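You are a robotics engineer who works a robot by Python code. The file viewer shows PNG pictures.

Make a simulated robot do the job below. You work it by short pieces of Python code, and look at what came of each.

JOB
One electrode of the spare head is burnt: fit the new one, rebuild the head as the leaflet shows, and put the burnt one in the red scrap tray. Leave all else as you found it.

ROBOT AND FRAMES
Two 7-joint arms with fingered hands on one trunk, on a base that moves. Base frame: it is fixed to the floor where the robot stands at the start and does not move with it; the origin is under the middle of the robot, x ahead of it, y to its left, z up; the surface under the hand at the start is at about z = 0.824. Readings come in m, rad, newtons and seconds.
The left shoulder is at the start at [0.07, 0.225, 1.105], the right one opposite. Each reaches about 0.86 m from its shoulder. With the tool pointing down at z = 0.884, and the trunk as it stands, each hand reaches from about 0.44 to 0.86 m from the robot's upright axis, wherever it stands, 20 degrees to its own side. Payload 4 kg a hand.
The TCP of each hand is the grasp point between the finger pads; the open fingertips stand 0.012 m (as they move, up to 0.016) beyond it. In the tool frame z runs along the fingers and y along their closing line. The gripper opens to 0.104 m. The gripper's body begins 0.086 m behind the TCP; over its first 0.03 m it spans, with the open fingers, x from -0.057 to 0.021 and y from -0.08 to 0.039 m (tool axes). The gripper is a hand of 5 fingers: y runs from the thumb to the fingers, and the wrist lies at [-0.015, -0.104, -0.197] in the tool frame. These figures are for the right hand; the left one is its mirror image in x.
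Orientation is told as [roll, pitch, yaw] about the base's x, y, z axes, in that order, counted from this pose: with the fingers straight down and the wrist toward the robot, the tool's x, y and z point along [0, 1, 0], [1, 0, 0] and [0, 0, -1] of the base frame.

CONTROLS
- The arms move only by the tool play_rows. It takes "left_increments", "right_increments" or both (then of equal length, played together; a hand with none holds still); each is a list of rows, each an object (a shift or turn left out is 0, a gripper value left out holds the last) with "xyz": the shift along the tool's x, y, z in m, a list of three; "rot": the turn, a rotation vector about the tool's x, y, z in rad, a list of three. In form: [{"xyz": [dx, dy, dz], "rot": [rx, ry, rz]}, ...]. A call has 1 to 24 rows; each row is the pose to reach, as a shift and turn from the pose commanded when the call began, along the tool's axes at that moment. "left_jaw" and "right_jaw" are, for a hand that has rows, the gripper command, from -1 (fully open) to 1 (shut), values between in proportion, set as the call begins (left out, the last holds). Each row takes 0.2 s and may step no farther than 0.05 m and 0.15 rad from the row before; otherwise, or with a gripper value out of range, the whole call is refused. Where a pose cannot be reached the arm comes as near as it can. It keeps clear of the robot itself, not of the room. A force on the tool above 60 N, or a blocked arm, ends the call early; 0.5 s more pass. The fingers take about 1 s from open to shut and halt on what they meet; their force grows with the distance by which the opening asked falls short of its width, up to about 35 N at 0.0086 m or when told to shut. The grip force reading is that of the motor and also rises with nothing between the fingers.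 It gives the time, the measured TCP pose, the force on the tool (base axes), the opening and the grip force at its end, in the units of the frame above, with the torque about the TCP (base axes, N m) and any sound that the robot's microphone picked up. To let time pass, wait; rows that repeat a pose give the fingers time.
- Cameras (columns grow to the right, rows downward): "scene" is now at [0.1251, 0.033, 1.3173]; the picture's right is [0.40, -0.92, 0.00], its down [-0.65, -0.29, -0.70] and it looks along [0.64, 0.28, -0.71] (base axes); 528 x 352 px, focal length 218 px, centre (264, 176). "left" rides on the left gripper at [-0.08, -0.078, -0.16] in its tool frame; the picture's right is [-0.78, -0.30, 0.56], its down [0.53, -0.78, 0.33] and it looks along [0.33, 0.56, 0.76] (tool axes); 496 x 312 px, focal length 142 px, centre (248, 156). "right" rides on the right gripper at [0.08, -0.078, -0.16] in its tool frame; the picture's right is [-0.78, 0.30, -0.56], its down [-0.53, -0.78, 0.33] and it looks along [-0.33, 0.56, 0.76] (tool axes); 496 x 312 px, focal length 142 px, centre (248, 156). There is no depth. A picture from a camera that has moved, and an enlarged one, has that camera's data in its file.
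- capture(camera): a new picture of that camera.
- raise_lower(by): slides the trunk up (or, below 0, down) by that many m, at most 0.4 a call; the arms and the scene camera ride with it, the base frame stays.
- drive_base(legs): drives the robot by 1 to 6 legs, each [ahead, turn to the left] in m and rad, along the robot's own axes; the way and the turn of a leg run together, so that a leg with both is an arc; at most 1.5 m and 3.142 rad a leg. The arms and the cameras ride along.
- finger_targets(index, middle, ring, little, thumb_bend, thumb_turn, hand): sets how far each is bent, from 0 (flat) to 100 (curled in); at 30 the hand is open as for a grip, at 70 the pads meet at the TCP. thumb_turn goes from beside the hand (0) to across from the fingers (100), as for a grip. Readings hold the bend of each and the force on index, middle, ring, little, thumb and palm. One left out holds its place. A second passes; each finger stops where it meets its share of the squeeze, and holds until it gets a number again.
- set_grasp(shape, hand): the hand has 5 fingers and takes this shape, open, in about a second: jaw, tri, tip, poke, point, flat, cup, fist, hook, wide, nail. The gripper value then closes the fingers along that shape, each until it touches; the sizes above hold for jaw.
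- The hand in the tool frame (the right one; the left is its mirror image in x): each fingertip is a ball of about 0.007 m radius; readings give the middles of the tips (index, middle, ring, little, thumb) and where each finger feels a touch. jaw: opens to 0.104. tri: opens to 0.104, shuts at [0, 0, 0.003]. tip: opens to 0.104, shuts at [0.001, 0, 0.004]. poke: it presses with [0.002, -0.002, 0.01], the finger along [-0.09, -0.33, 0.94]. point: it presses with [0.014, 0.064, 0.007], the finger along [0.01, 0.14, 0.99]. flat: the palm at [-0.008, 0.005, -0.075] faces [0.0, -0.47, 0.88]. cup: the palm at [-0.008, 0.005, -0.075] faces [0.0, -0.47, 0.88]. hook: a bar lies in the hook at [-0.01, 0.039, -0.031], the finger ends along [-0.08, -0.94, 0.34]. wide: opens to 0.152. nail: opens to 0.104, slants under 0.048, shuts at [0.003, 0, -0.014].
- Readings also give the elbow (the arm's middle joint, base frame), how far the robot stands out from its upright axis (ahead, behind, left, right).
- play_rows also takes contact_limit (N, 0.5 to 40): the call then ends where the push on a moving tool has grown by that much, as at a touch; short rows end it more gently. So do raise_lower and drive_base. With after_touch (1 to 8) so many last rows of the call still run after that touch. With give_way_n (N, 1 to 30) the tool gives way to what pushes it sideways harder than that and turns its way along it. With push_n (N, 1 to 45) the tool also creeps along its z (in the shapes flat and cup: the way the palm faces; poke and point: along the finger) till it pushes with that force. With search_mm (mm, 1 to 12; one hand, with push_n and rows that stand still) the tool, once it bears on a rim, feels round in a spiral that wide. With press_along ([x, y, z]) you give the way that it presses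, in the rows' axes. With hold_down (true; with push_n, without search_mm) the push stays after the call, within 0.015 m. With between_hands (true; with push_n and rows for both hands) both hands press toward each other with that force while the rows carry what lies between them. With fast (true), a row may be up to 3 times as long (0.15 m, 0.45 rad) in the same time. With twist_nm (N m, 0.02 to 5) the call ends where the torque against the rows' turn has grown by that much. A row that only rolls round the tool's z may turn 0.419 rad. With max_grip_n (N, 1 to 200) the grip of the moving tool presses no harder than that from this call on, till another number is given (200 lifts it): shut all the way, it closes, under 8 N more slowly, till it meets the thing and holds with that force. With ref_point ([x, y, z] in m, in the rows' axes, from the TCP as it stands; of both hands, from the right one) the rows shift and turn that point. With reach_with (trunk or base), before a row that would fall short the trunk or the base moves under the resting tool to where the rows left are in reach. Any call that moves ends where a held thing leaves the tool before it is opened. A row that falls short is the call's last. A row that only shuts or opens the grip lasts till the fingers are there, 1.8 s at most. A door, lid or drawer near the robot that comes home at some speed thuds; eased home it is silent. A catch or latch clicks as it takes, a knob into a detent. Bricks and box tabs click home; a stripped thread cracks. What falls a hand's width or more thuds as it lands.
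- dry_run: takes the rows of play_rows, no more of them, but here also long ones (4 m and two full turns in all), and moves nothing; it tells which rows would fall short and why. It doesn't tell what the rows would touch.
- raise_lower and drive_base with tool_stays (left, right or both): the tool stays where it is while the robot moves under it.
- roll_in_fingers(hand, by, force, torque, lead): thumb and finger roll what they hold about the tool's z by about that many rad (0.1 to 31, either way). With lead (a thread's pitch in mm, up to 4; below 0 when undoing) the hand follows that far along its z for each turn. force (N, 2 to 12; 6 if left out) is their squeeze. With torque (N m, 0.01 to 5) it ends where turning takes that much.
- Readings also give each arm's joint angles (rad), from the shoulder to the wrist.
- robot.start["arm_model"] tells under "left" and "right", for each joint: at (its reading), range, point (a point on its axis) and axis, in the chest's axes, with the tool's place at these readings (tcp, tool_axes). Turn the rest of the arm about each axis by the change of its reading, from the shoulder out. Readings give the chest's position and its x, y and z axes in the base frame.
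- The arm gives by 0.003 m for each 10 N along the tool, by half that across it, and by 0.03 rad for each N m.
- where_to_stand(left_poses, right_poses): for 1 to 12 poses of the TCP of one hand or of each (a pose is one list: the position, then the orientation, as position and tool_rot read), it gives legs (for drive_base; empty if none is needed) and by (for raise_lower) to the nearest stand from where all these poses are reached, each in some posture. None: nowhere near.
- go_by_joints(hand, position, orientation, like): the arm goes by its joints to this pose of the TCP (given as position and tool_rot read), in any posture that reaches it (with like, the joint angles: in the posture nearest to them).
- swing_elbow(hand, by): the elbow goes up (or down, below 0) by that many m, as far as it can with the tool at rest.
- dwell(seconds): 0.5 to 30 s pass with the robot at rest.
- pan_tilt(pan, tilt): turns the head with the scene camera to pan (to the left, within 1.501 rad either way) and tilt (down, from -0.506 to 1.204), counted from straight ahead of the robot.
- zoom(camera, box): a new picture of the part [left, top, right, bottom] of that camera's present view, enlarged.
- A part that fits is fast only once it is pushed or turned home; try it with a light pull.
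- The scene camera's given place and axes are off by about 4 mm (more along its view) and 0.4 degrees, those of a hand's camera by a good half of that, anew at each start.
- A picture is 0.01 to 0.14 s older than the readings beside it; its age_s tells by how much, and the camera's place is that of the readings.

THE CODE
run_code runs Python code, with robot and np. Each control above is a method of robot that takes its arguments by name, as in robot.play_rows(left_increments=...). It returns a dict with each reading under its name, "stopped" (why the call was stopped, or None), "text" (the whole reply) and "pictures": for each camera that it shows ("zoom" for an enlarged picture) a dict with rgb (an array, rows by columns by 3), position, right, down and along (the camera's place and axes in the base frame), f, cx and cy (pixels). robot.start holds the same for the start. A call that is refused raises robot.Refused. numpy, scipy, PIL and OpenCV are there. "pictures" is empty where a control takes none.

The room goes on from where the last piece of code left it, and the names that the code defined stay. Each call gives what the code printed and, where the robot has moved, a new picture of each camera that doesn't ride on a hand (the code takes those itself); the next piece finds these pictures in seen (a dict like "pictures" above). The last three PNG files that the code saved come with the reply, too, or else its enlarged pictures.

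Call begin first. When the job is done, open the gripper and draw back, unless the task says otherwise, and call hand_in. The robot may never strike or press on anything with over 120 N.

Request:
begin()

```text
The code runs in /workdir/runs/start0.
time: 0.0
left_position: [0.4175, 0.446, 1.0454]
left_tool_rot: [-0.001, 0.0, 0.0]
left_wrist_force: [0.2, -0.4, 0.4]
left_moment: [0.02, -0.02, -0.02]
left_gripper_width: 0.1035
left_grip_force: 0.0
left_shape: jaw
left_bend: [30.0, 30.0, 30.0, 30.0, 30.0, 97.0]
left_finger forces: [0.0, 0.1, 0.0, 0.0, 0.1, 0.1]
left_fingertips: [[-0.0063, 0.0585, 0.0023], [0.0115, 0.0594, 0.0037], [0.0275, 0.0597, 0.0007], [0.0428, 0.0572, -0.0181], [0.0, -0.0585, 0.0022]]
left_joint angles: [0.185, 1.304, 0.517, 2.056, 1.377, -1.717, 0.344]
left_elbow: [0.1018, 0.5458, 1.0346]
right_position: [0.5203, -0.0013, 1.0997]
right_tool_rot: [0.0, -0.001, -0.001]
right_wrist_force: [-0.7, 1.0, -0.2]
right_moment: [-0.01, -0.02, 0.0]
right_gripper_width: 0.1035
right_grip_force: 0.1
right_shape: jaw
right_bend: [30.0, 30.0, 30.0, 30.0, 30.0, 97.0]
right_finger forces: [0.1, 0.0, 0.1, 0.1, 0.0, 0.0]
right_fingertips: [[0.0058, 0.0578, 0.0024], [-0.0105, 0.0595, 0.0041], [-0.0283, 0.0583, 0.0001], [-0.0424, 0.0569, -0.0187], [-0.0005, -0.0595, 0.0022]]
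right_joint angles: [1.749, 0.278, -1.168, 1.724, -1.995, 1.874, -1.854]
right_elbow: [0.3865, -0.2978, 1.1681]
trunk travel left (down, up): [-0.6, 0.34]
robot x, y, heading: [0.0016, -0.0018, -0.001]
stands out: [0.596, 0.27, 0.616, 0.365]
chest position: [0.0006, -0.0, 1.1048]
chest axes: [[1.0, 0.0, -0.0002], [0.0, 1.0, -0.0002], [0.0002, 0.0002, 1.0]]
head pan, tilt: [0.414, 0.796]
at 0 s; pictures: scene
```

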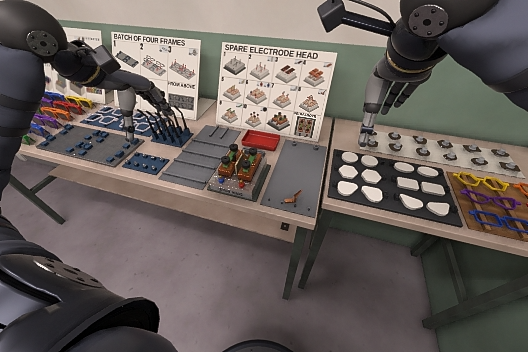

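```python
from PIL import Image
import os
def save(p,name,scale=1):
    im=Image.fromarray(np.asarray(p['rgb']).astype(np.uint8))
    if scale!=1: im=im.resize((int(im.width*scale),int(im.height*scale)),Image.LANCZOS)
    im.save(name)
r=robot.zoom(camera='scene',box=[210,35,335,145]); print(r['text']); p=r['pictures']['zoom']; print(p['rgb'].shape); save(p,'a.png')
r=robot.zoom(camera='scene',box=[150,115,340,225]); p=r['pictures']['zoom']; save(p,'b.png')
print(robot.start.keys())
```

```text
3.20 times; it has an f, cx and cy of its own
(352, 528, 3)
dict_keys(['stopped', 'text', 'time', 'left_position', 'left_tool_rot', 'left_wrist_force', 'left_moment', 'left_gripper_width', 'left_grip_force', 'left_shape', 'left_bend', 'left_finger forces', 'left_fingertips', 'left_joint angles', 'left_elbow', 'right_position', 'right_tool_rot', 'right_wrist_force', 'right_moment', 'right_gripper_width', 'right_grip_force', 'right_shape', 'right_bend', 'right_finger forces', 'right_fingertips', 'right_joint angles', 'right_elbow', 'trunk travel left (down, up)', 'robot x, y, heading', 'stands out', 'chest position', 'chest axes', 'head pan, tilt', 'pictures', 'arm_model'])
at 0 s; pictures: a.png, b.png
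```

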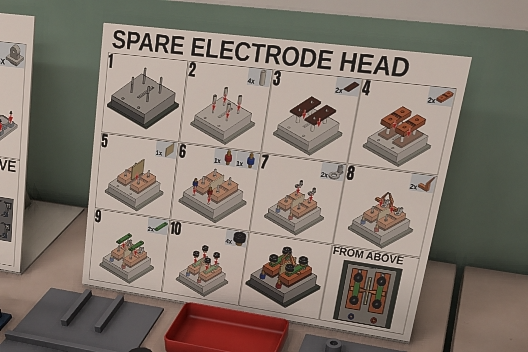

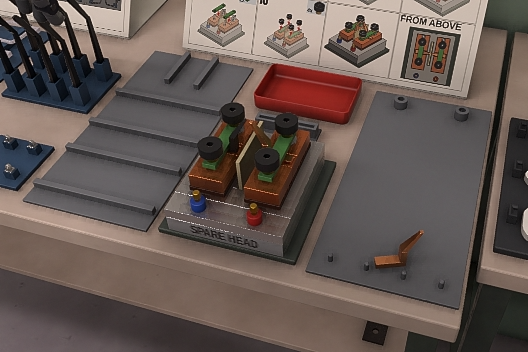

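```python
def Z(cam,box,name,scale=2):
    r=robot.zoom(camera=cam,box=box); p=r['pictures']['zoom']; save(p,name,scale); return p
Z('scene',[215,50,290,100],'a.png')
Z('scene',[255,55,330,105],'b.png')
Z('scene',[210,90,325,145],'c.png')
```

```text
at 0 s; pictures: a.png, b.png, c.png
```

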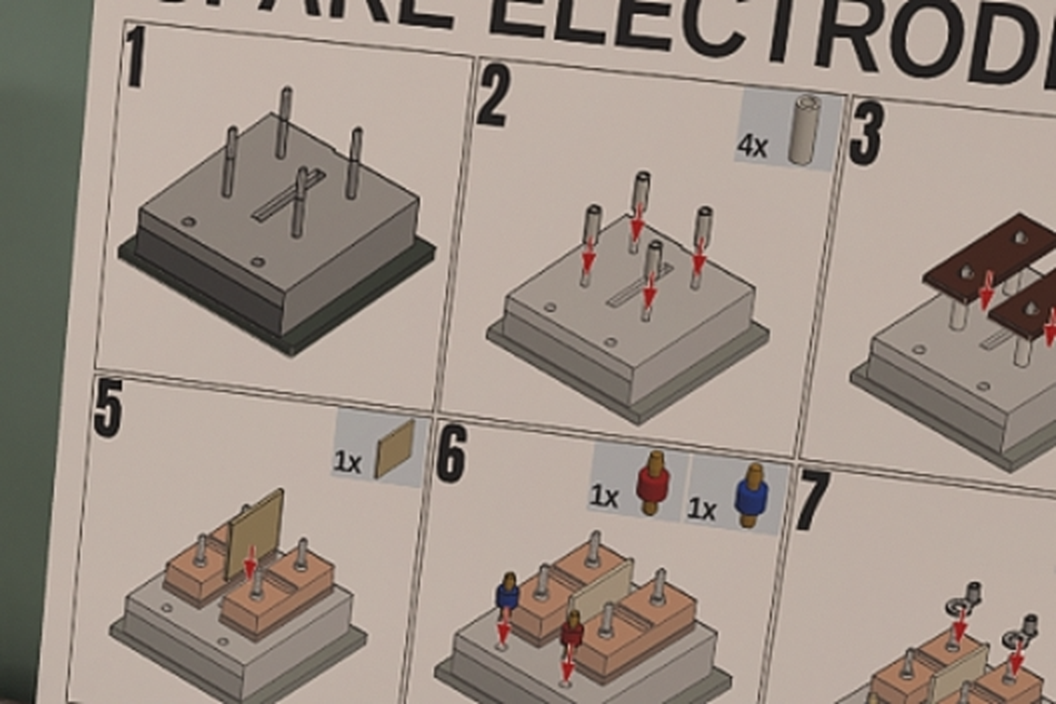

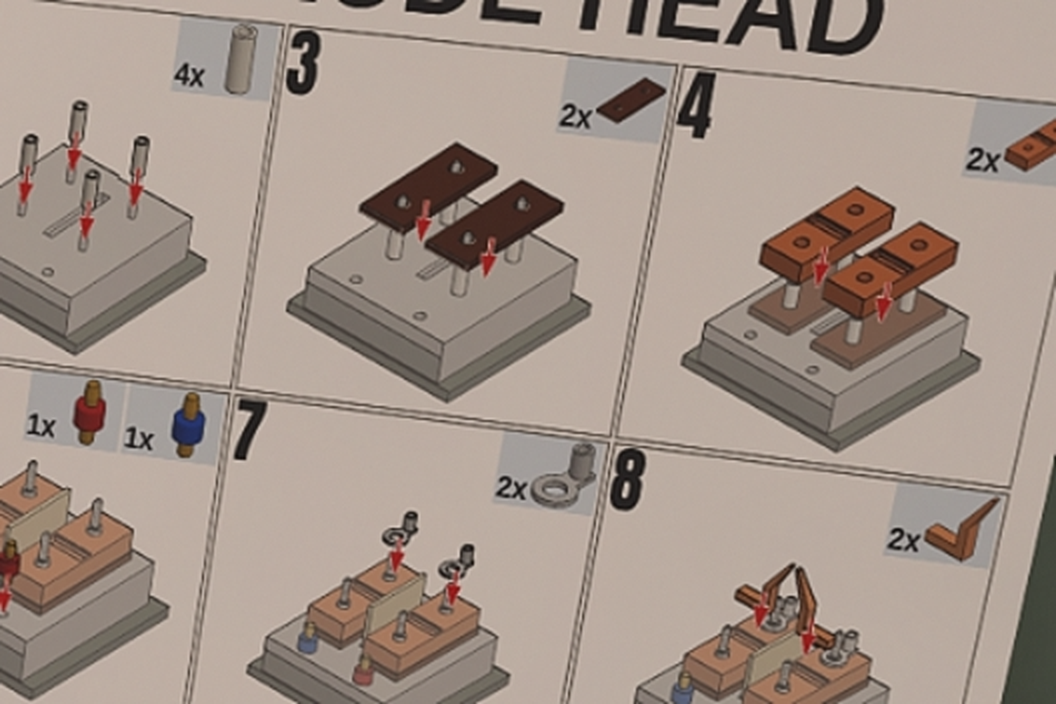

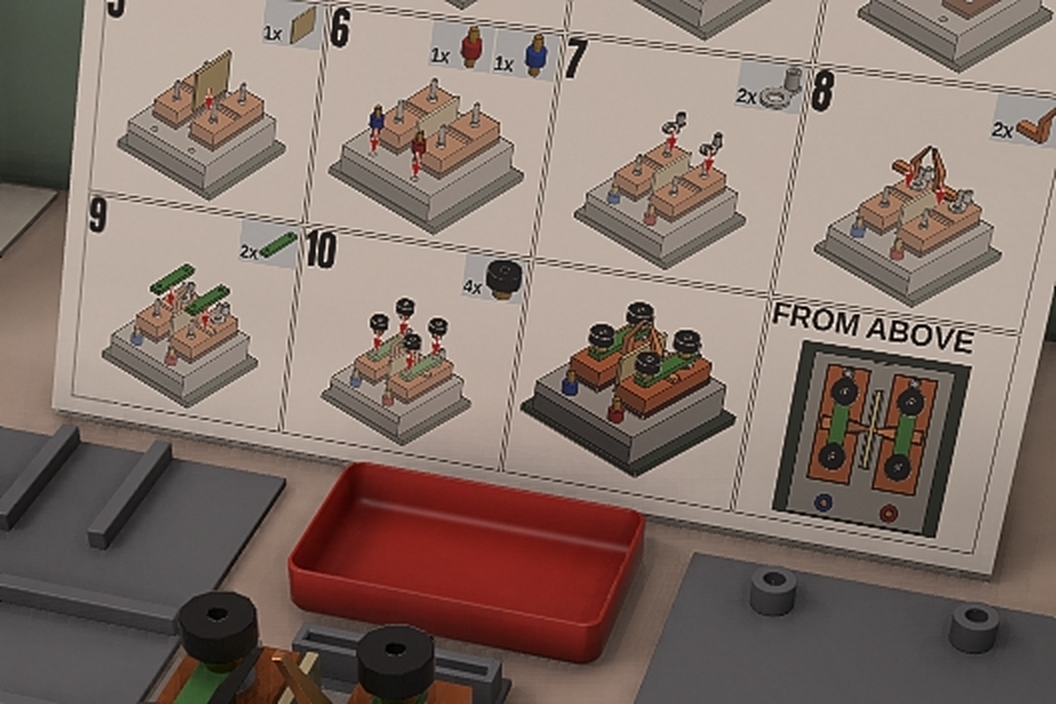

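```python
Z('scene',[200,135,288,200],'a.png')
Z('scene',[255,135,343,220],'b.png')
Z('scene',[155,120,245,195],'c.png')
```

```text
at 0 s; pictures: a.png, b.png, c.png
```

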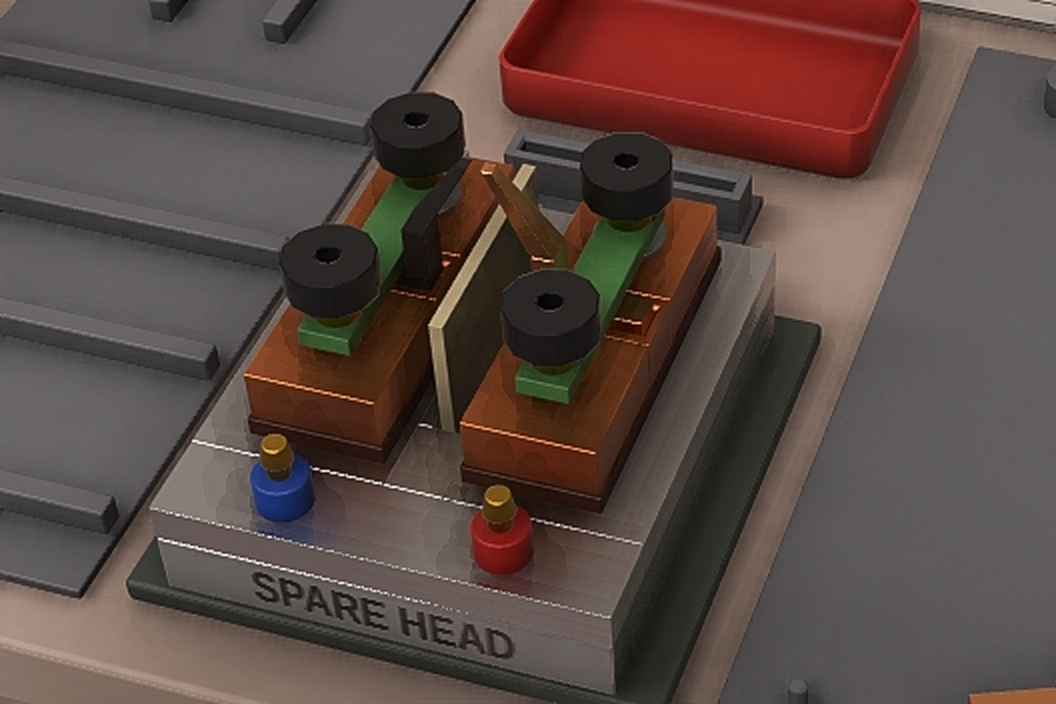

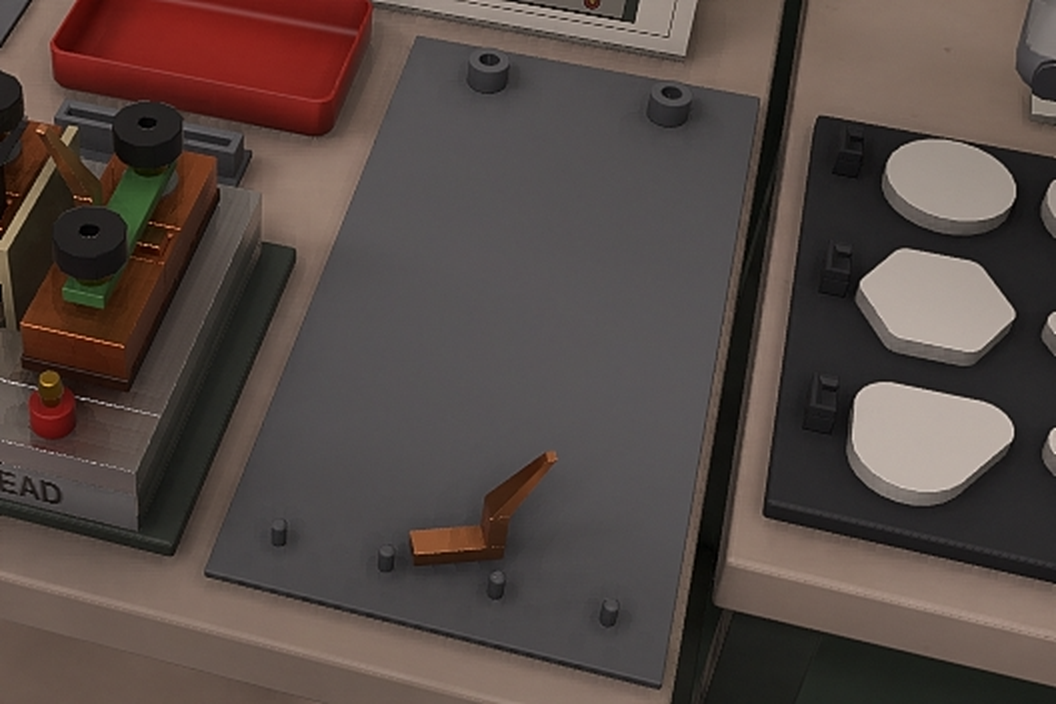

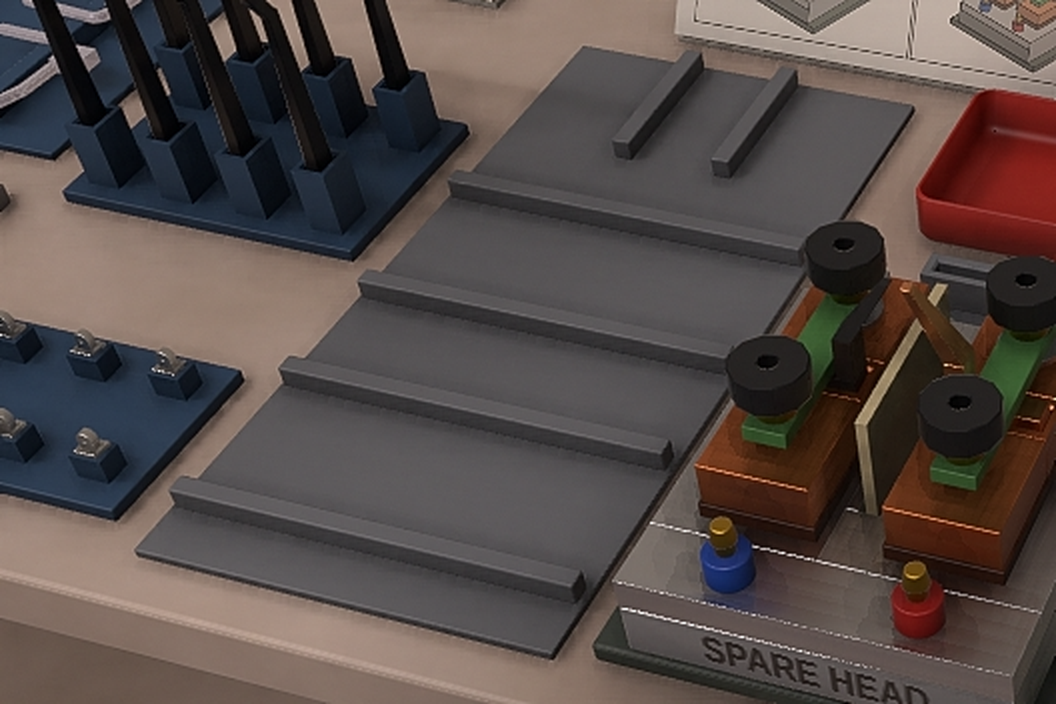

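```python
Z('scene',[285,90,330,140],'a.png')
Z('scene',[212,100,272,140],'b.png')
Z('scene',[260,100,320,142],'c.png')
for k,v in robot.start['pictures']['scene'].items():
    if k!='rgb': print(k,v)
print(robot.start['arm_model'])
```

```text
position [0.1251 0.033  1.3173]
right [ 4.012e-01 -9.160e-01  1.000e-04]
down [-0.6545 -0.2867 -0.6996]
along [ 0.6409  0.2806 -0.7145]
f 218.4
cx 264.0
cy 176.0
age_s 0.043
{'left': {'at': [0.185, 1.30324, 0.51644, 2.05513, 1.37654, -1.71688, 0.344], 'range': [[-1.15192, 2.96706], [-0.40143, 2.56563], [-2.56563, 2.56563], [0.03491, 2.51327], [-2.86234, 2.86234], [-2.00713, 2.00713], [-3.00197, 3.00197]], 'point': [[0.0698, 0.1548, 0.0001], [0.0698, 0.2248, 0.0001], [0.0746, 0.3203, -0.0256], [0.1012, 0.5457, -0.073], [0.1743, 0.5309, -0.0046], [0.3126, 0.4605, 0.1381], [0.3457, 0.4605, 0.0942]], 'axis': [[0.0, -1.0, -0.0002], [0.9829, 0.0, 0.1842], [-0.0487, -0.9645, 0.2597], [0.6397, -0.2298, -0.7334], [-0.6561, 0.3337, -0.6768], [-0.2693, -0.9414, -0.2031], [-0.602, -0.0001, 0.7985]], 'slides': [False, False, False, False, False, False, False], 'tcp': [0.4171, 0.4455, -0.0592], 'tool_axes': [[0.0, 1.0, 0.0001], [1.0, 0.0, 0.0002], [0.0002, 0.0001, -1.0]]}, 'right': {'at': [1.7483, 0.27838, -1.1685, 1.72351, -1.99491, 1.87413, -1.85424], 'range': [[-1.15192, 2.96706], [-0.40143, 2.56563], [-2.56563, 2.56563], [0.03491, 2.51327], [-2.86234, 2.86234], [-2.00713, 2.00713], [-3.00197, 3.00197]], 'point': [[0.0698, -0.1552, 0.0], [0.0698, -0.2252, 0.0], [0.1635, -0.2524, 0.0169], [0.3857, -0.2982, 0.0647], [0.4083, -0.21, 0.109], [0.4153, -0.0169, 0.1932], [0.4484, -0.0169, 0.1493]], 'axis': [[0.0, -1.0, -0.0002], [0.1768, 0.0002, -0.9842], [0.9464, -0.2748, 0.1699], [-0.2686, -0.3767, 0.8865], [0.0334, 0.9162, 0.3994], [-0.7669, 0.2798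, -0.5776], [0.6017, 0.0003, -0.7987]], 'slides': [False, False, False, False, False, False, False], 'tcp': [0.5198, -0.0018, -0.004], 'tool_axes': [[0.0, 1.0, 0.0003], [1.0, 0.0, -0.0001], [-0.0001, 0.0003, -1.0]]}}
at 0 s; pictures: a.png, b.png, c.png
```

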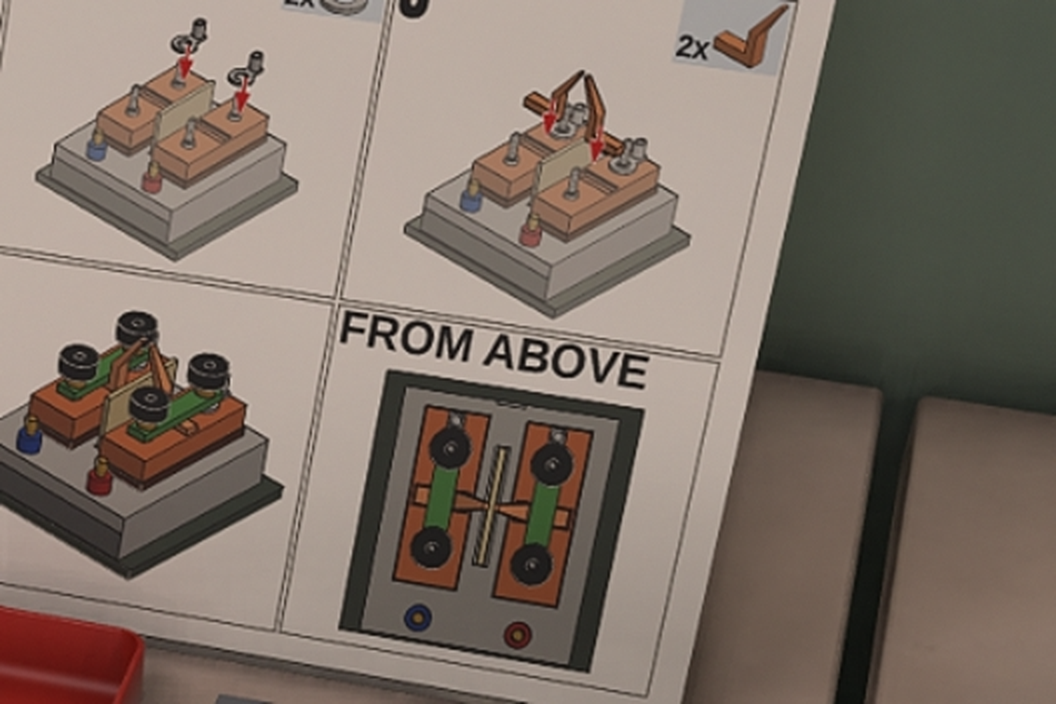

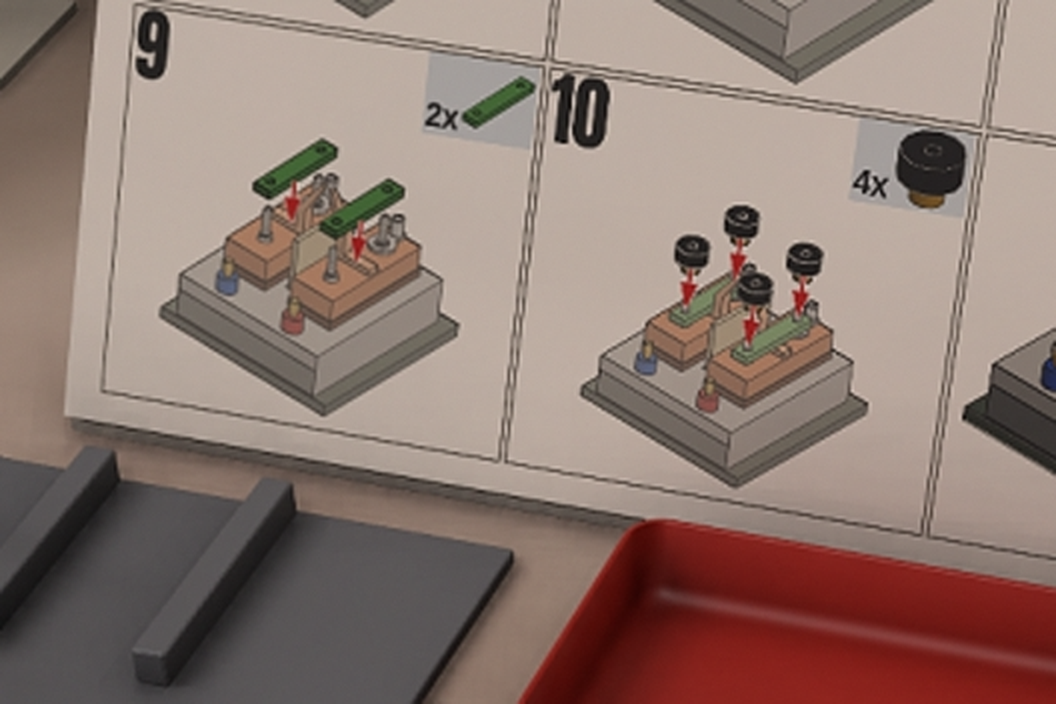

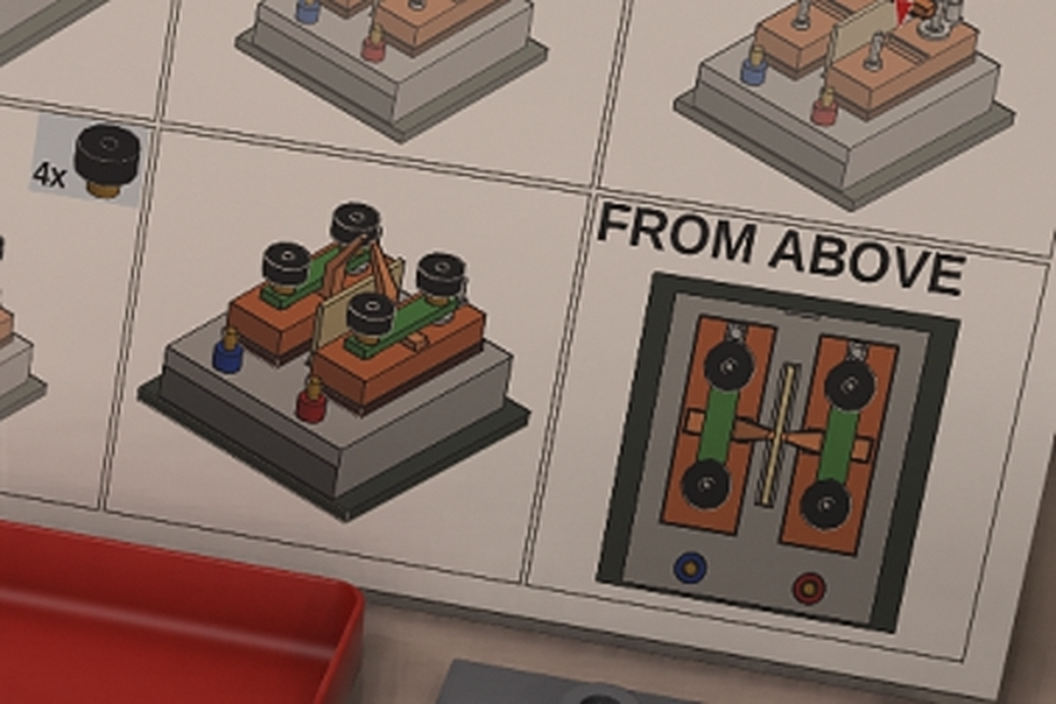

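```python
from scipy.spatial.transform import Rotation as Rot
import cv2
def ray(p,u,v):
    d=np.array(p['along'])+np.array(p['right'])*(u-p['cx'])/p['f']+np.array(p['down'])*(v-p['cy'])/p['f']
    return np.array(p['position']),d/np.linalg.norm(d)
def onz(p,u,v,z):
    o,d=ray(p,u,v); return o+d*(z-o[2])/d[2]
def proj(p,X):
    d=np.array(X)-np.array(p['position']); a=d@np.array(p['along'])
    return np.array([p['cx']+p['f']*(d@np.array(p['right']))/a,p['cy']+p['f']*(d@np.array(p['down']))/a])
def tri(obs):
    A=np.zeros((3,3));b=np.zeros(3)
    for p,u,v in obs:
        o,d=ray(p,u,v);M=np.eye(3)-np.outer(d,d);A+=M;b+=M@o
    X=np.linalg.solve(A,b)
    res=[np.linalg.norm(np.cross(X-ray(p,u,v)[0],ray(p,u,v)[1])) for p,u,v in obs]
    return X,np.round(res,4)
np.set_printoptions(precision=4,suppress=True)
pA=Z('scene',[200,135,288,200],'a.png')
pB=Z('scene',[255,135,343,220],'b.png')
print({k:v for k,v in pA.items() if k!='rgb'})
for n,(u,v,z) in dict(basefl=(128,585,.828),basebr=(820,325,.828),nutLF=(328,255,.90),nutLB=(416,119,.90),nutRF=(549,301,.90),nutRB=(626,160,.90),tray1=(502,60,.845),tray2=(865,133,.845)).items():
    print(n,onz(pA,u/2,v/2,z))
for n,(u,v,z) in dict(e1=(412,563,.826),e2=(503,557,.826),peg1=(279,545,.826),peg2=(386,570,.826),peg3=(496,597,.826),peg4=(609,625,.826),c1=(207,574,.826),c2=(660,684,.826),c3=(758,98,.826),c4=(417,38,.826),ring1=(488,82,.826),ring2=(668,116,.826)).items():
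    print(n,onz(pB,u/2,v/2,z))
```

```text
{'position': array([0.1251, 0.033 , 1.3173]), 'right': array([ 0.4012, -0.916 ,  0.0001]), 'down': array([-0.6545, -0.2867, -0.6996]), 'along': array([ 0.6409,  0.2806, -0.7145]), 'f': 1182.9, 'cx': 372.3, 'cy': 222.0, 'age_s': 0.043}
basefl [0.4469 0.358  0.828 ]
basebr [0.6197 0.2245 0.828 ]
nutLF [0.5195 0.3275 0.9   ]
nutLB [0.5806 0.3348 0.9   ]
nutRF [0.5269 0.265  0.9   ]
nutRB [0.588  0.2719 0.9   ]
tray1 [0.6799 0.3639 0.845 ]
tray2 [0.6921 0.2391 0.845 ]
e1 [0.4923 0.1294 0.826 ]
e2 [0.5071 0.102  0.826 ]
peg1 [0.4813 0.1737 0.826 ]
peg2 [0.486  0.1365 0.826 ]
peg3 [0.4902 0.099  0.826 ]
peg4 [0.4943 0.0614 0.826 ]
c1 [0.4602 0.1912 0.826 ]
c2 [0.4786 0.0402 0.826 ]
c3 [0.7924 0.0771 0.826 ]
c4 [0.774  0.2285 0.826 ]
ring1 [0.7559 0.1888 0.826 ]
ring2 [0.7643 0.11   0.826 ]
at 0 s; pictures: a.png, b.png
```

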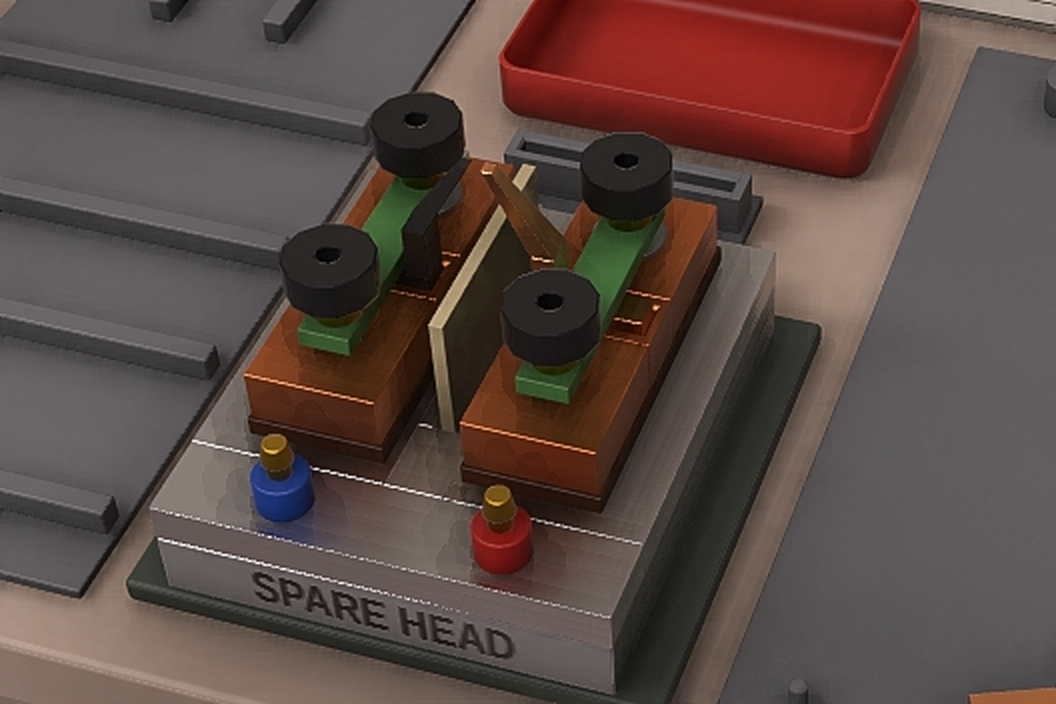

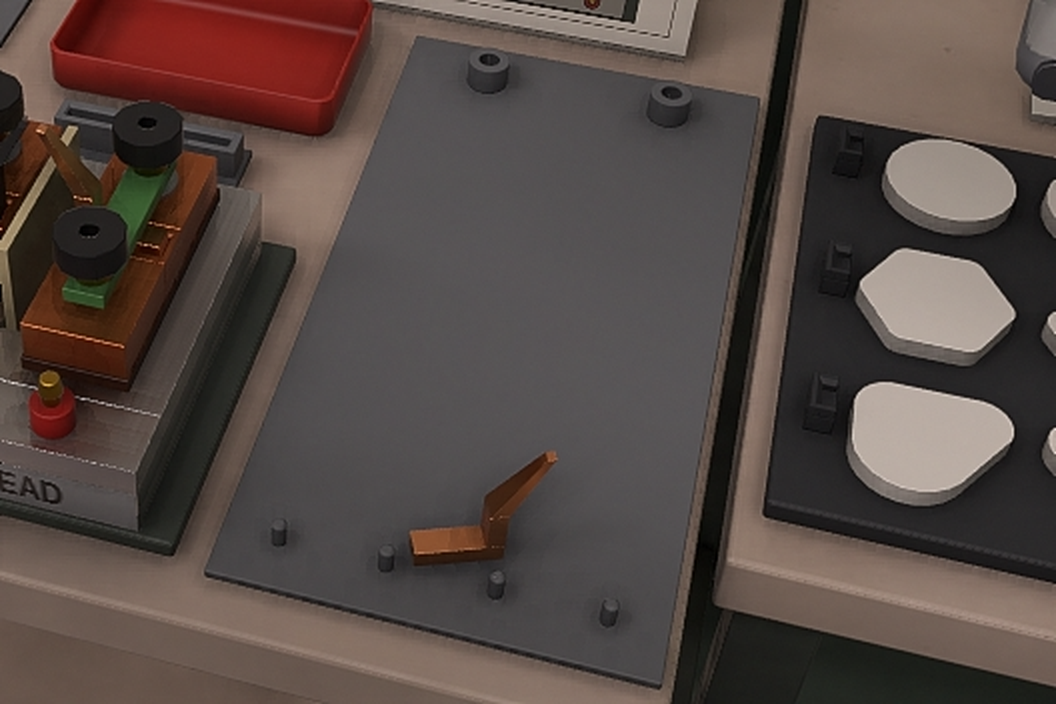

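```python
R0=np.array([[0,1,0],[1,0,0],[0,0,-1.]]).T
def RM(rpy): return Rot.from_euler('xyz',rpy).as_matrix()@R0
def RPY(R): return Rot.from_matrix(R@R0.T).as_euler('xyz')
S=dict(robot.start)
def upd(r):
    for k,v in r.items():
        if k not in('pictures',): S[k]=v
    return r
def pose(h): return np.array(S[h+'_position'],float),RM(S[h+'_tool_rot'])
def st(h='left'):
    print('t',S['time'],h,'pos',S[h+'_position'],'rot',S[h+'_tool_rot'],'F',S[h+'_wrist_force'],'M',S[h+'_moment'],'w',S[h+'_gripper_width'],'g',S[h+'_grip_force'],'ff',S[h+'_finger forces'],'stop',S.get('stopped'))
def rows_to(h,pos,R=None,step=0.03,rstep=0.12,hold=0):
    p0,Rc=pose(h)
    pos=np.array(pos,float)
    if R is None: rv=np.zeros(3)
    else:
        R=np.array(R,float)
        if R.shape==(3,): R=RM(R)
        rv=Rot.from_matrix(Rc.T@R).as_rotvec()
    d=Rc.T@(pos-p0)
    n=int(max(1,np.ceil(np.linalg.norm(d)/step),np.ceil(np.linalg.norm(rv)/rstep)))
    rows=[{'xyz':(d*(i+1)/n).tolist(),'rot':(rv*(i+1)/n).tolist()} for i in range(n)]
    return rows+[rows[-1]]*hold
def play(h,rows,jaw=None,**kw):
    a={h+'_increments':rows}
    if jaw is not None: a[h+'_jaw']=jaw
    return upd(robot.play_rows(**a,**kw))
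def move(h,pos,R=None,step=0.03,rstep=0.12,jaw=None,hold=0,quiet=False,**kw):
    for _ in range(6):
        rows=rows_to(h,pos,R,step,rstep,hold)
        r=play(h,rows[:24],jaw,**kw)
        if len(rows)<=24 or r['stopped']: break
    if not quiet: st(h)
    return r
def dry(h,pos,R=None):
    rows=rows_to(h,pos,R,0.05,0.15)
    return robot.dry_run(**{h+'_increments':rows[:24]})['text']
def C(cam,name=None,scale=2):
    r=robot.capture(camera=cam); p=r['pictures'][cam]
    if name: save(p,name,scale)
    return p
pl=C('left','a.png'); pr=C('right','b.png')
print({k:v for k,v in pl.items() if k!='rgb'})
```

```text
{'position': array([0.3404, 0.3643, 1.2059]), 'right': array([-0.2954, -0.7765, -0.5565]), 'down': array([-0.7766,  0.5344, -0.3335]), 'along': array([ 0.5564,  0.3338, -0.761 ]), 'f': 142.3, 'cx': 248.0, 'cy': 156.0, 'age_s': 0.037}
at 0 s; pictures: a.png, b.png
```

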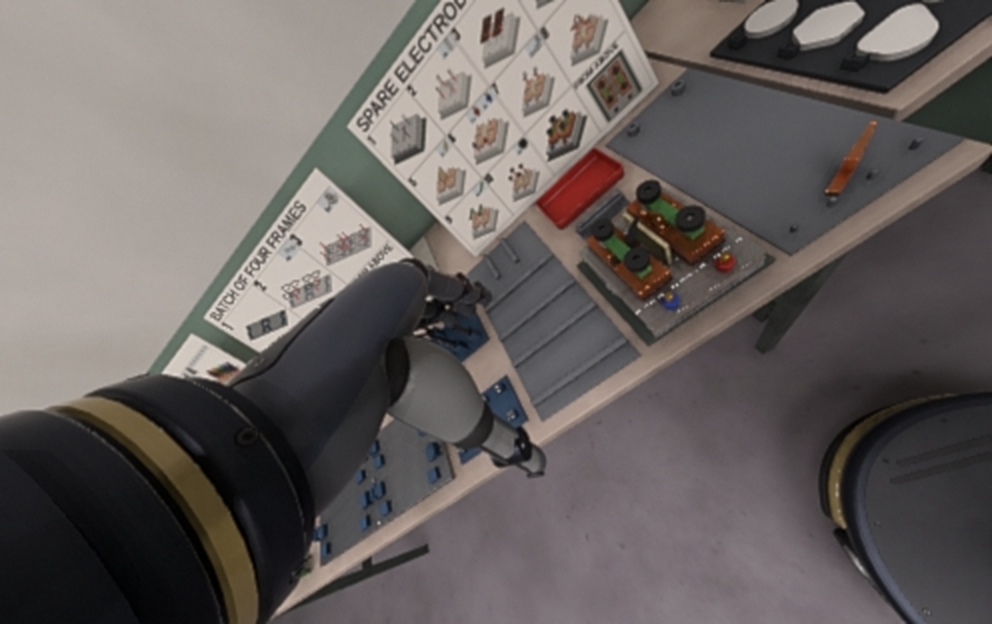

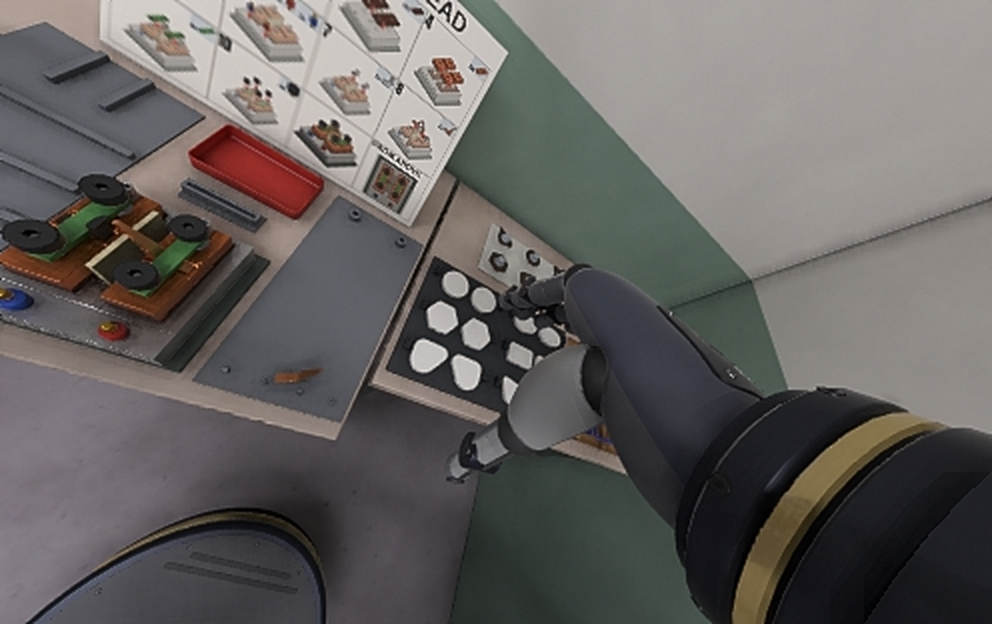

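```python
def look(cam,X,half,name=None,up=None,W=960,H=720,n=1):
    X=np.array(X,float)
    p=C(cam)
    o=np.array(p['position']);a=X-o;dist=np.linalg.norm(a);a/=dist
    if up is None: up=[0,0,1.] if abs(a[2])<0.9 else [1.,0,0]
    up=np.array(up,float)
    r=np.cross(a,up);r/=np.linalg.norm(r);d=np.cross(a,r)
    f=(H/2)*dist/half
    v=dict(position=o,right=r,down=d,along=a,f=f,cx=W/2,cy=H/2)
    pts=np.array([proj(p,o+ray(v,u,w)[1]) for u,w in[(0,0),(W,0),(0,H),(W,H)]])
    hh,ww=p['rgb'].shape[:2]
    box=[max(0,pts[:,0].min()),max(0,pts[:,1].min()),min(ww,pts[:,0].max()),min(hh,pts[:,1].max())]
    box=[int(np.floor(box[0])),int(np.floor(box[1])),int(np.ceil(box[2])),int(np.ceil(box[3]))]
    acc=0
    for i in range(n):
        z=robot.zoom(camera=cam,box=box)['pictures']['zoom']
        Kz=np.array([[z['f'],0,z['cx']-.5],[0,z['f'],z['cy']-.5],[0,0,1]]);Rz=np.array([z['right'],z['down'],z['along']])
        Kv=np.array([[f,0,W/2],[0,f,H/2],[0,0,1]]);Rv=np.array([r,d,a])
        Hm=Kz@Rz@Rv.T@np.linalg.inv(Kv)
        acc=acc+cv2.warpPerspective(np.asarray(z['rgb']).astype(np.float32),Hm,(W,H),flags=cv2.INTER_CUBIC|cv2.WARP_INVERSE_MAP)
    v['rgb']=np.clip(acc/n,0,255).astype(np.uint8); v['position']=np.array(z['position']); v['zf']=z['f']
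    if name: save(v,name)
    return v
print(dry('left',[0.55,0.40,1.0],[0,0,0]))
move('left',[0.55,0.40,1.0],[0,0,0])
v1=look('left',[0.555,0.30,0.88],0.075,'a.png')
v2=look('right',[0.555,0.30,0.88],0.075,'b.png')
print(v1['position'],v1['zf'],v2['position'],v2['zf'])
```

```text
every row is in reach
left fingertips at the last pose, as now bent (base frame): [[0.608, 0.394, 0.997], [0.609, 0.411, 0.996], [0.61, 0.428, 1.0], [0.607, 0.443, 1.019], [0.491, 0.4, 0.998]]
t 1.7 left pos [0.5496, 0.4005, 1.0016] rot [-0.001, 0.0, 0.0] F [-1.7, 0.0, 0.8] M [-0.03, 0.03, -0.02] w 0.1036 g 0.0 ff [0.0, 0.0, 0.0, 0.0, 0.1, 0.0] stop None
[0.4726 0.3192 1.1629] 339.0 [0.44   0.0798 1.2605] 422.9
at 2 s; pictures: scene, a.png, b.png
```

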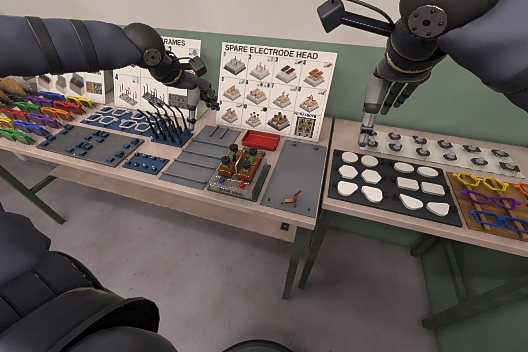

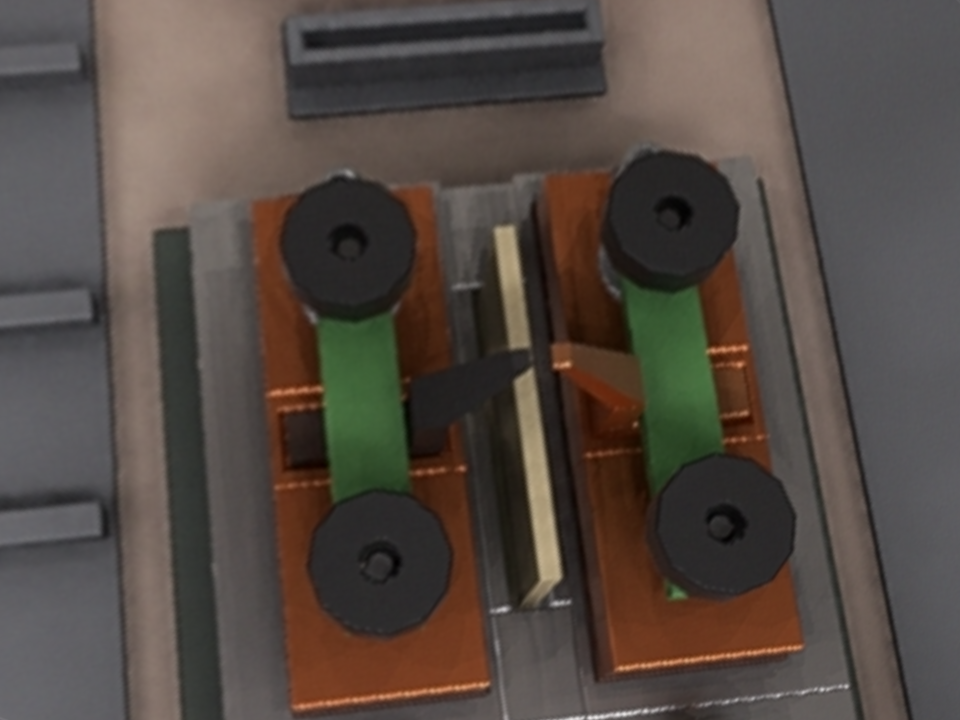

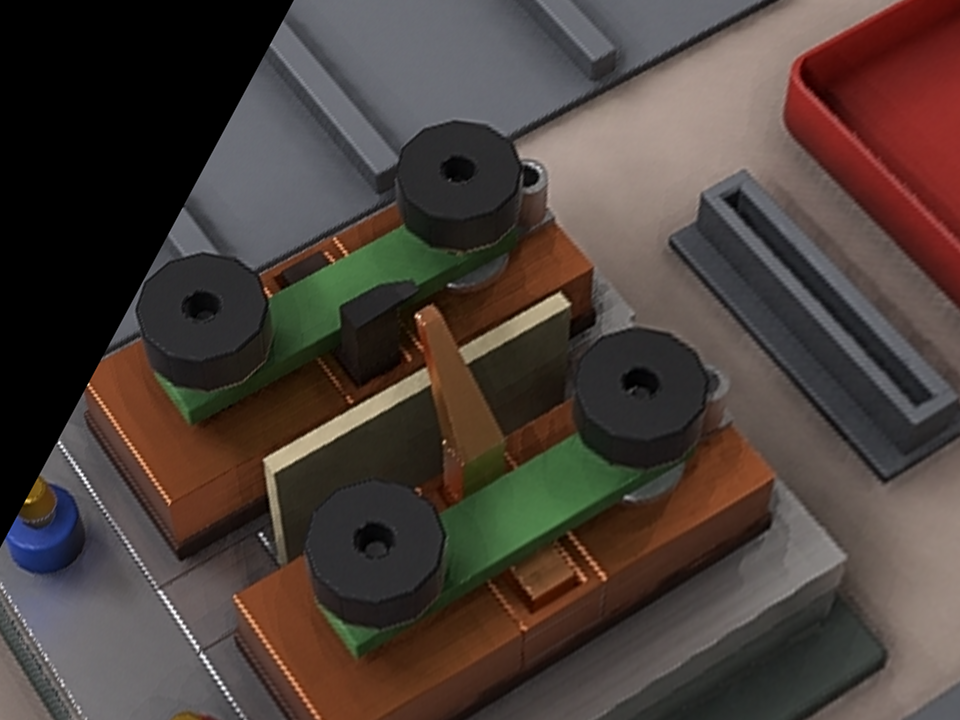

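```python
P={}
for n,a,b,c in [('LB',(348,241),(457,169),(416,119)),('LF',(379,561),(201,305),(328,255)),('RB',(672,212),(639,382),(626,160)),('RF',(726,523),(372,538),(549,301)),
   ('tipR',(562,355),(425,314),(488,170)),('divF',(549,580),(271,466),(436,325)),('divB',(505,228),(565,298),(528,168))]:
    X,res=tri([(v1,*a),(v2,*b),(pA,c[0]/2,c[1]/2)]);X2,res2=tri([(v1,*a),(v2,*b)])
    P[n]=X;print(n,X,res,X2,res2)
vs=look('scene',[0.555,0.30,0.88],0.06,'a.png')
ve=look('right',[0.50,0.11,0.84],0.05,'b.png')
vel=look('left',[0.50,0.11,0.84],0.05,'c.png')
```

```text
LB [0.566  0.326  0.9121] [0.0025 0.0033 0.0011] [0.5664 0.327  0.9097] [0.0028 0.0028]
LF [0.5064 0.319  0.9121] [0.0022 0.0032 0.0014] [0.5064 0.3202 0.9087] [0.0025 0.0025]
RB [0.5733 0.2646 0.912 ] [0.0027 0.0034 0.0009] [0.5736 0.2648 0.9101] [0.003 0.003]
RF [0.5132 0.2573 0.9128] [0.0025 0.0033 0.001 ] [0.5133 0.2574 0.9104] [0.0028 0.0028]
tipR [0.5401 0.2882 0.9259] [0.0027 0.0032 0.0007] [0.5402 0.2886 0.9245] [0.0029 0.0029]
divF [0.5053 0.2874 0.8995] [0.0019 0.0031 0.0015] [0.5053 0.2881 0.8954] [0.0022 0.0022]
divB [0.5746 0.2959 0.8986] [0.0025 0.003  0.0005] [0.5749 0.2961 0.8972] [0.0027 0.0027]
at 2 s; pictures: a.png, b.png, c.png
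```

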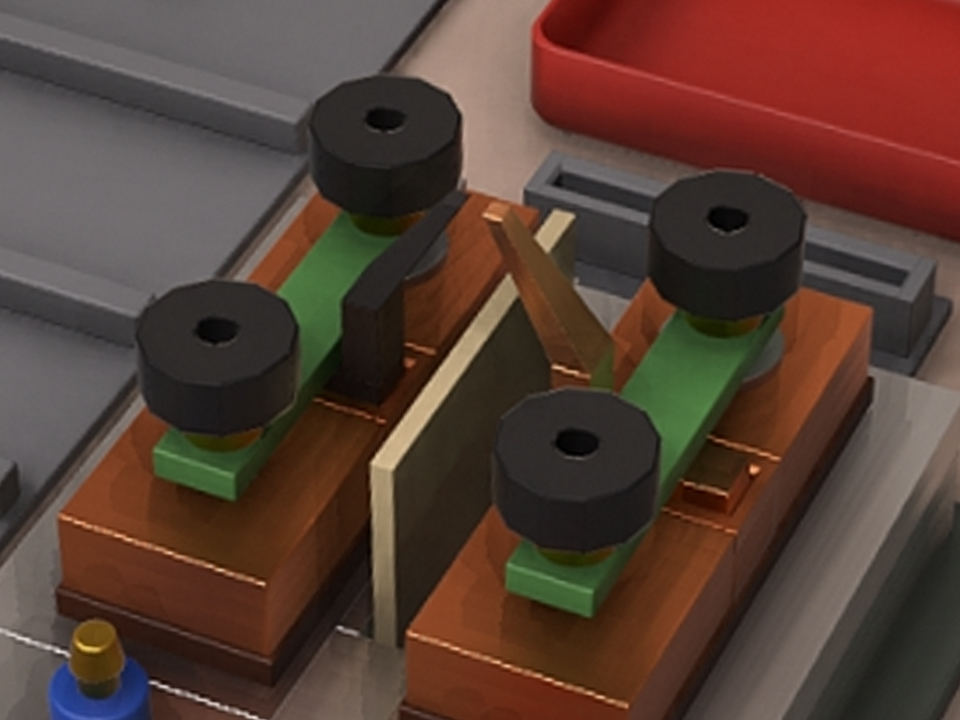

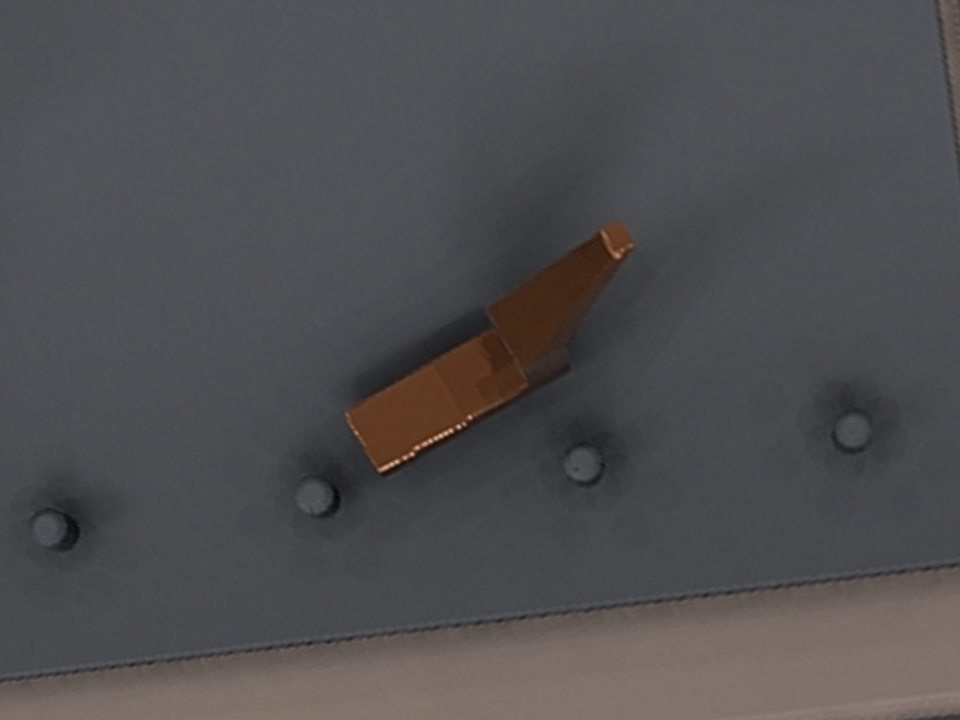

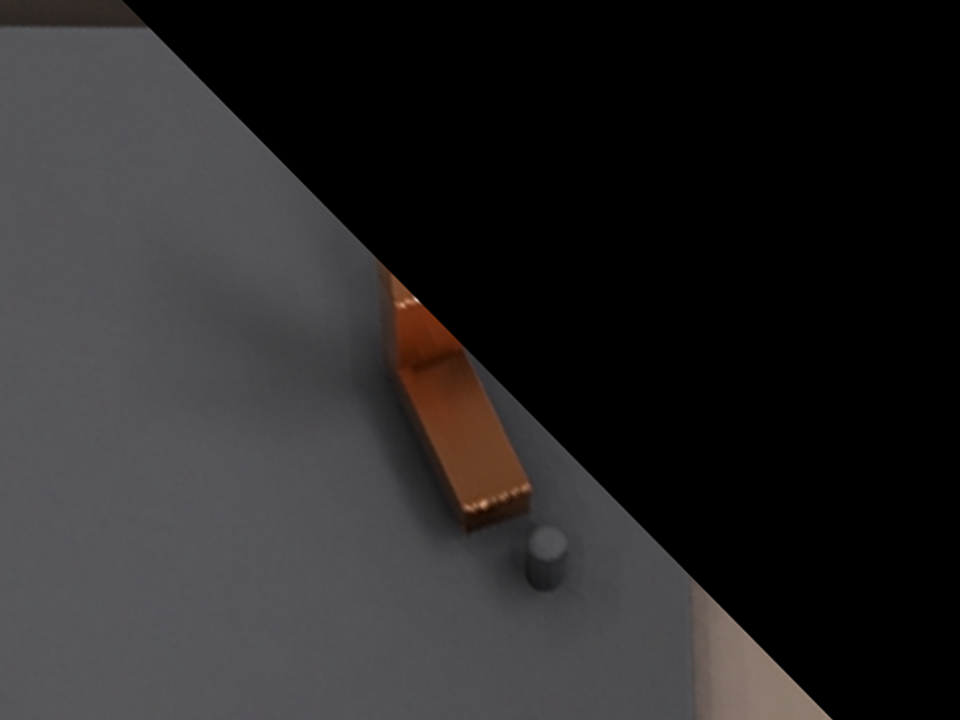

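```python
upd(robot.set_grasp(shape='tip',hand='left')); print(S['text'])
LC=np.array([0.80,0.28,0.95]); HC=np.array([0.54,0.292,0.90])
views=[]
def grab(cam):
    a=look(cam,LC,0.16); b=look(cam,HC,0.07,up=[1,0,0])
    views.append(dict(cam=cam,L=a,H=b,pose=pose(cam) if cam!='scene' else None))
grab('scene');grab('right');grab('left')
for pos,rp in [([0.55,0.36,1.02],[0,0,-0.6]),([0.55,0.30,1.02],[0,0,-1.2]),([0.55,0.38,1.02],[0,-0.35,-0.5]),([0.52,0.38,1.02],[0.35,0,0]),([0.52,0.38,1.02],[-0.3,0,0.3]),([0.52,0.38,1.02],[0,0,0.7]),([0.52,0.40,1.02],[0,0.3,0.2])]:
    print(pos,rp,dry('left',pos,rp).split('\n')[0])
```

```text
time: 2.6
left_position: [0.5498, 0.3998, 1.0014]
left_tool_rot: [-0.001, 0.0, 0.0]
left_wrist_force: [0.4, 0.1, 0.6]
left_moment: [0.0, 0.01, -0.01]
left_gripper_width: 0.1016
left_grip_force: 0.1
left_shape: tip
left_bend: [31.0, 90.0, 92.0, 91.0, 30.0, 97.0]
left_finger forces: [0.1, 0.0, 0.0, 0.0, 0.0, 0.1]
left_fingertips: [[-0.0002, 0.0554, 0.0023], [0.0086, -0.0035, -0.0429], [0.0247, -0.0063, -0.0502], [0.0376, -0.0093, -0.0545], [0.0, -0.0585, 0.0022]]
left_joint angles: [-0.426, 2.066, 0.38, 1.794, 1.677, -0.805, 0.534]
left_elbow: [0.1547, 0.51, 1.2463]
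right_position: [0.5195, -0.0016, 1.1007]
right_tool_rot: [0.0, -0.001, -0.001]
right_wrist_force: [0.2, -0.3, -0.5]
right_moment: [0.01, 0.0, 0.01]
right_gripper_width: 0.1035
right_grip_force: 0.1
right_shape: jaw
right_bend: [30.0, 30.0, 30.0, 30.0, 30.0, 97.0]
right_finger forces: [0.0, 0.1, 0.0, 0.0, 0.0, 0.0]
right_fingertips: [[0.0058, 0.0578, 0.0024], [-0.0105, 0.0595, 0.0041], [-0.0283, 0.0583, 0.0001], [-0.0424, 0.0569, -0.0187], [-0.0005, -0.0595, 0.0022]]
right_joint angles: [1.747, 0.278, -1.169, 1.723, -1.995, 1.873, -1.854]
right_elbow: [0.3865, -0.2978, 1.1681]
trunk travel left (down, up): [-0.6, 0.34]
robot x, y, heading: [0.0016, -0.0018, -0.001]
stands out: [0.616, 0.27, 0.589, 0.365]
chest position: [0.0005, 0.001, 1.104]
chest axes: [[1.0, 0.0, -0.0001], [0.0, 1.0, -0.0001], [0.0001, 0.0001, 1.0]]
head pan, tilt: [0.414, 0.796]
[0.55, 0.36, 1.02] [0, 0, -0.6] every row is in reach
[0.55, 0.3, 1.02] [0, 0, -1.2] every row is in reach
[0.55, 0.38, 1.02] [0, -0.35, -0.5] every row is in reach
[0.52, 0.38, 1.02] [0.35, 0, 0] every row is in reach
[0.52, 0.38, 1.02] [-0.3, 0, 0.3] every row is in reach
[0.52, 0.38, 1.02] [0, 0, 0.7] every row is in reach
[0.52, 0.4, 1.02] [0, 0.3, 0.2] every row is in reach
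at 3 s; pictures: scene, 038_zoom.png, 040_zoom.png, 042_zoom.png
```

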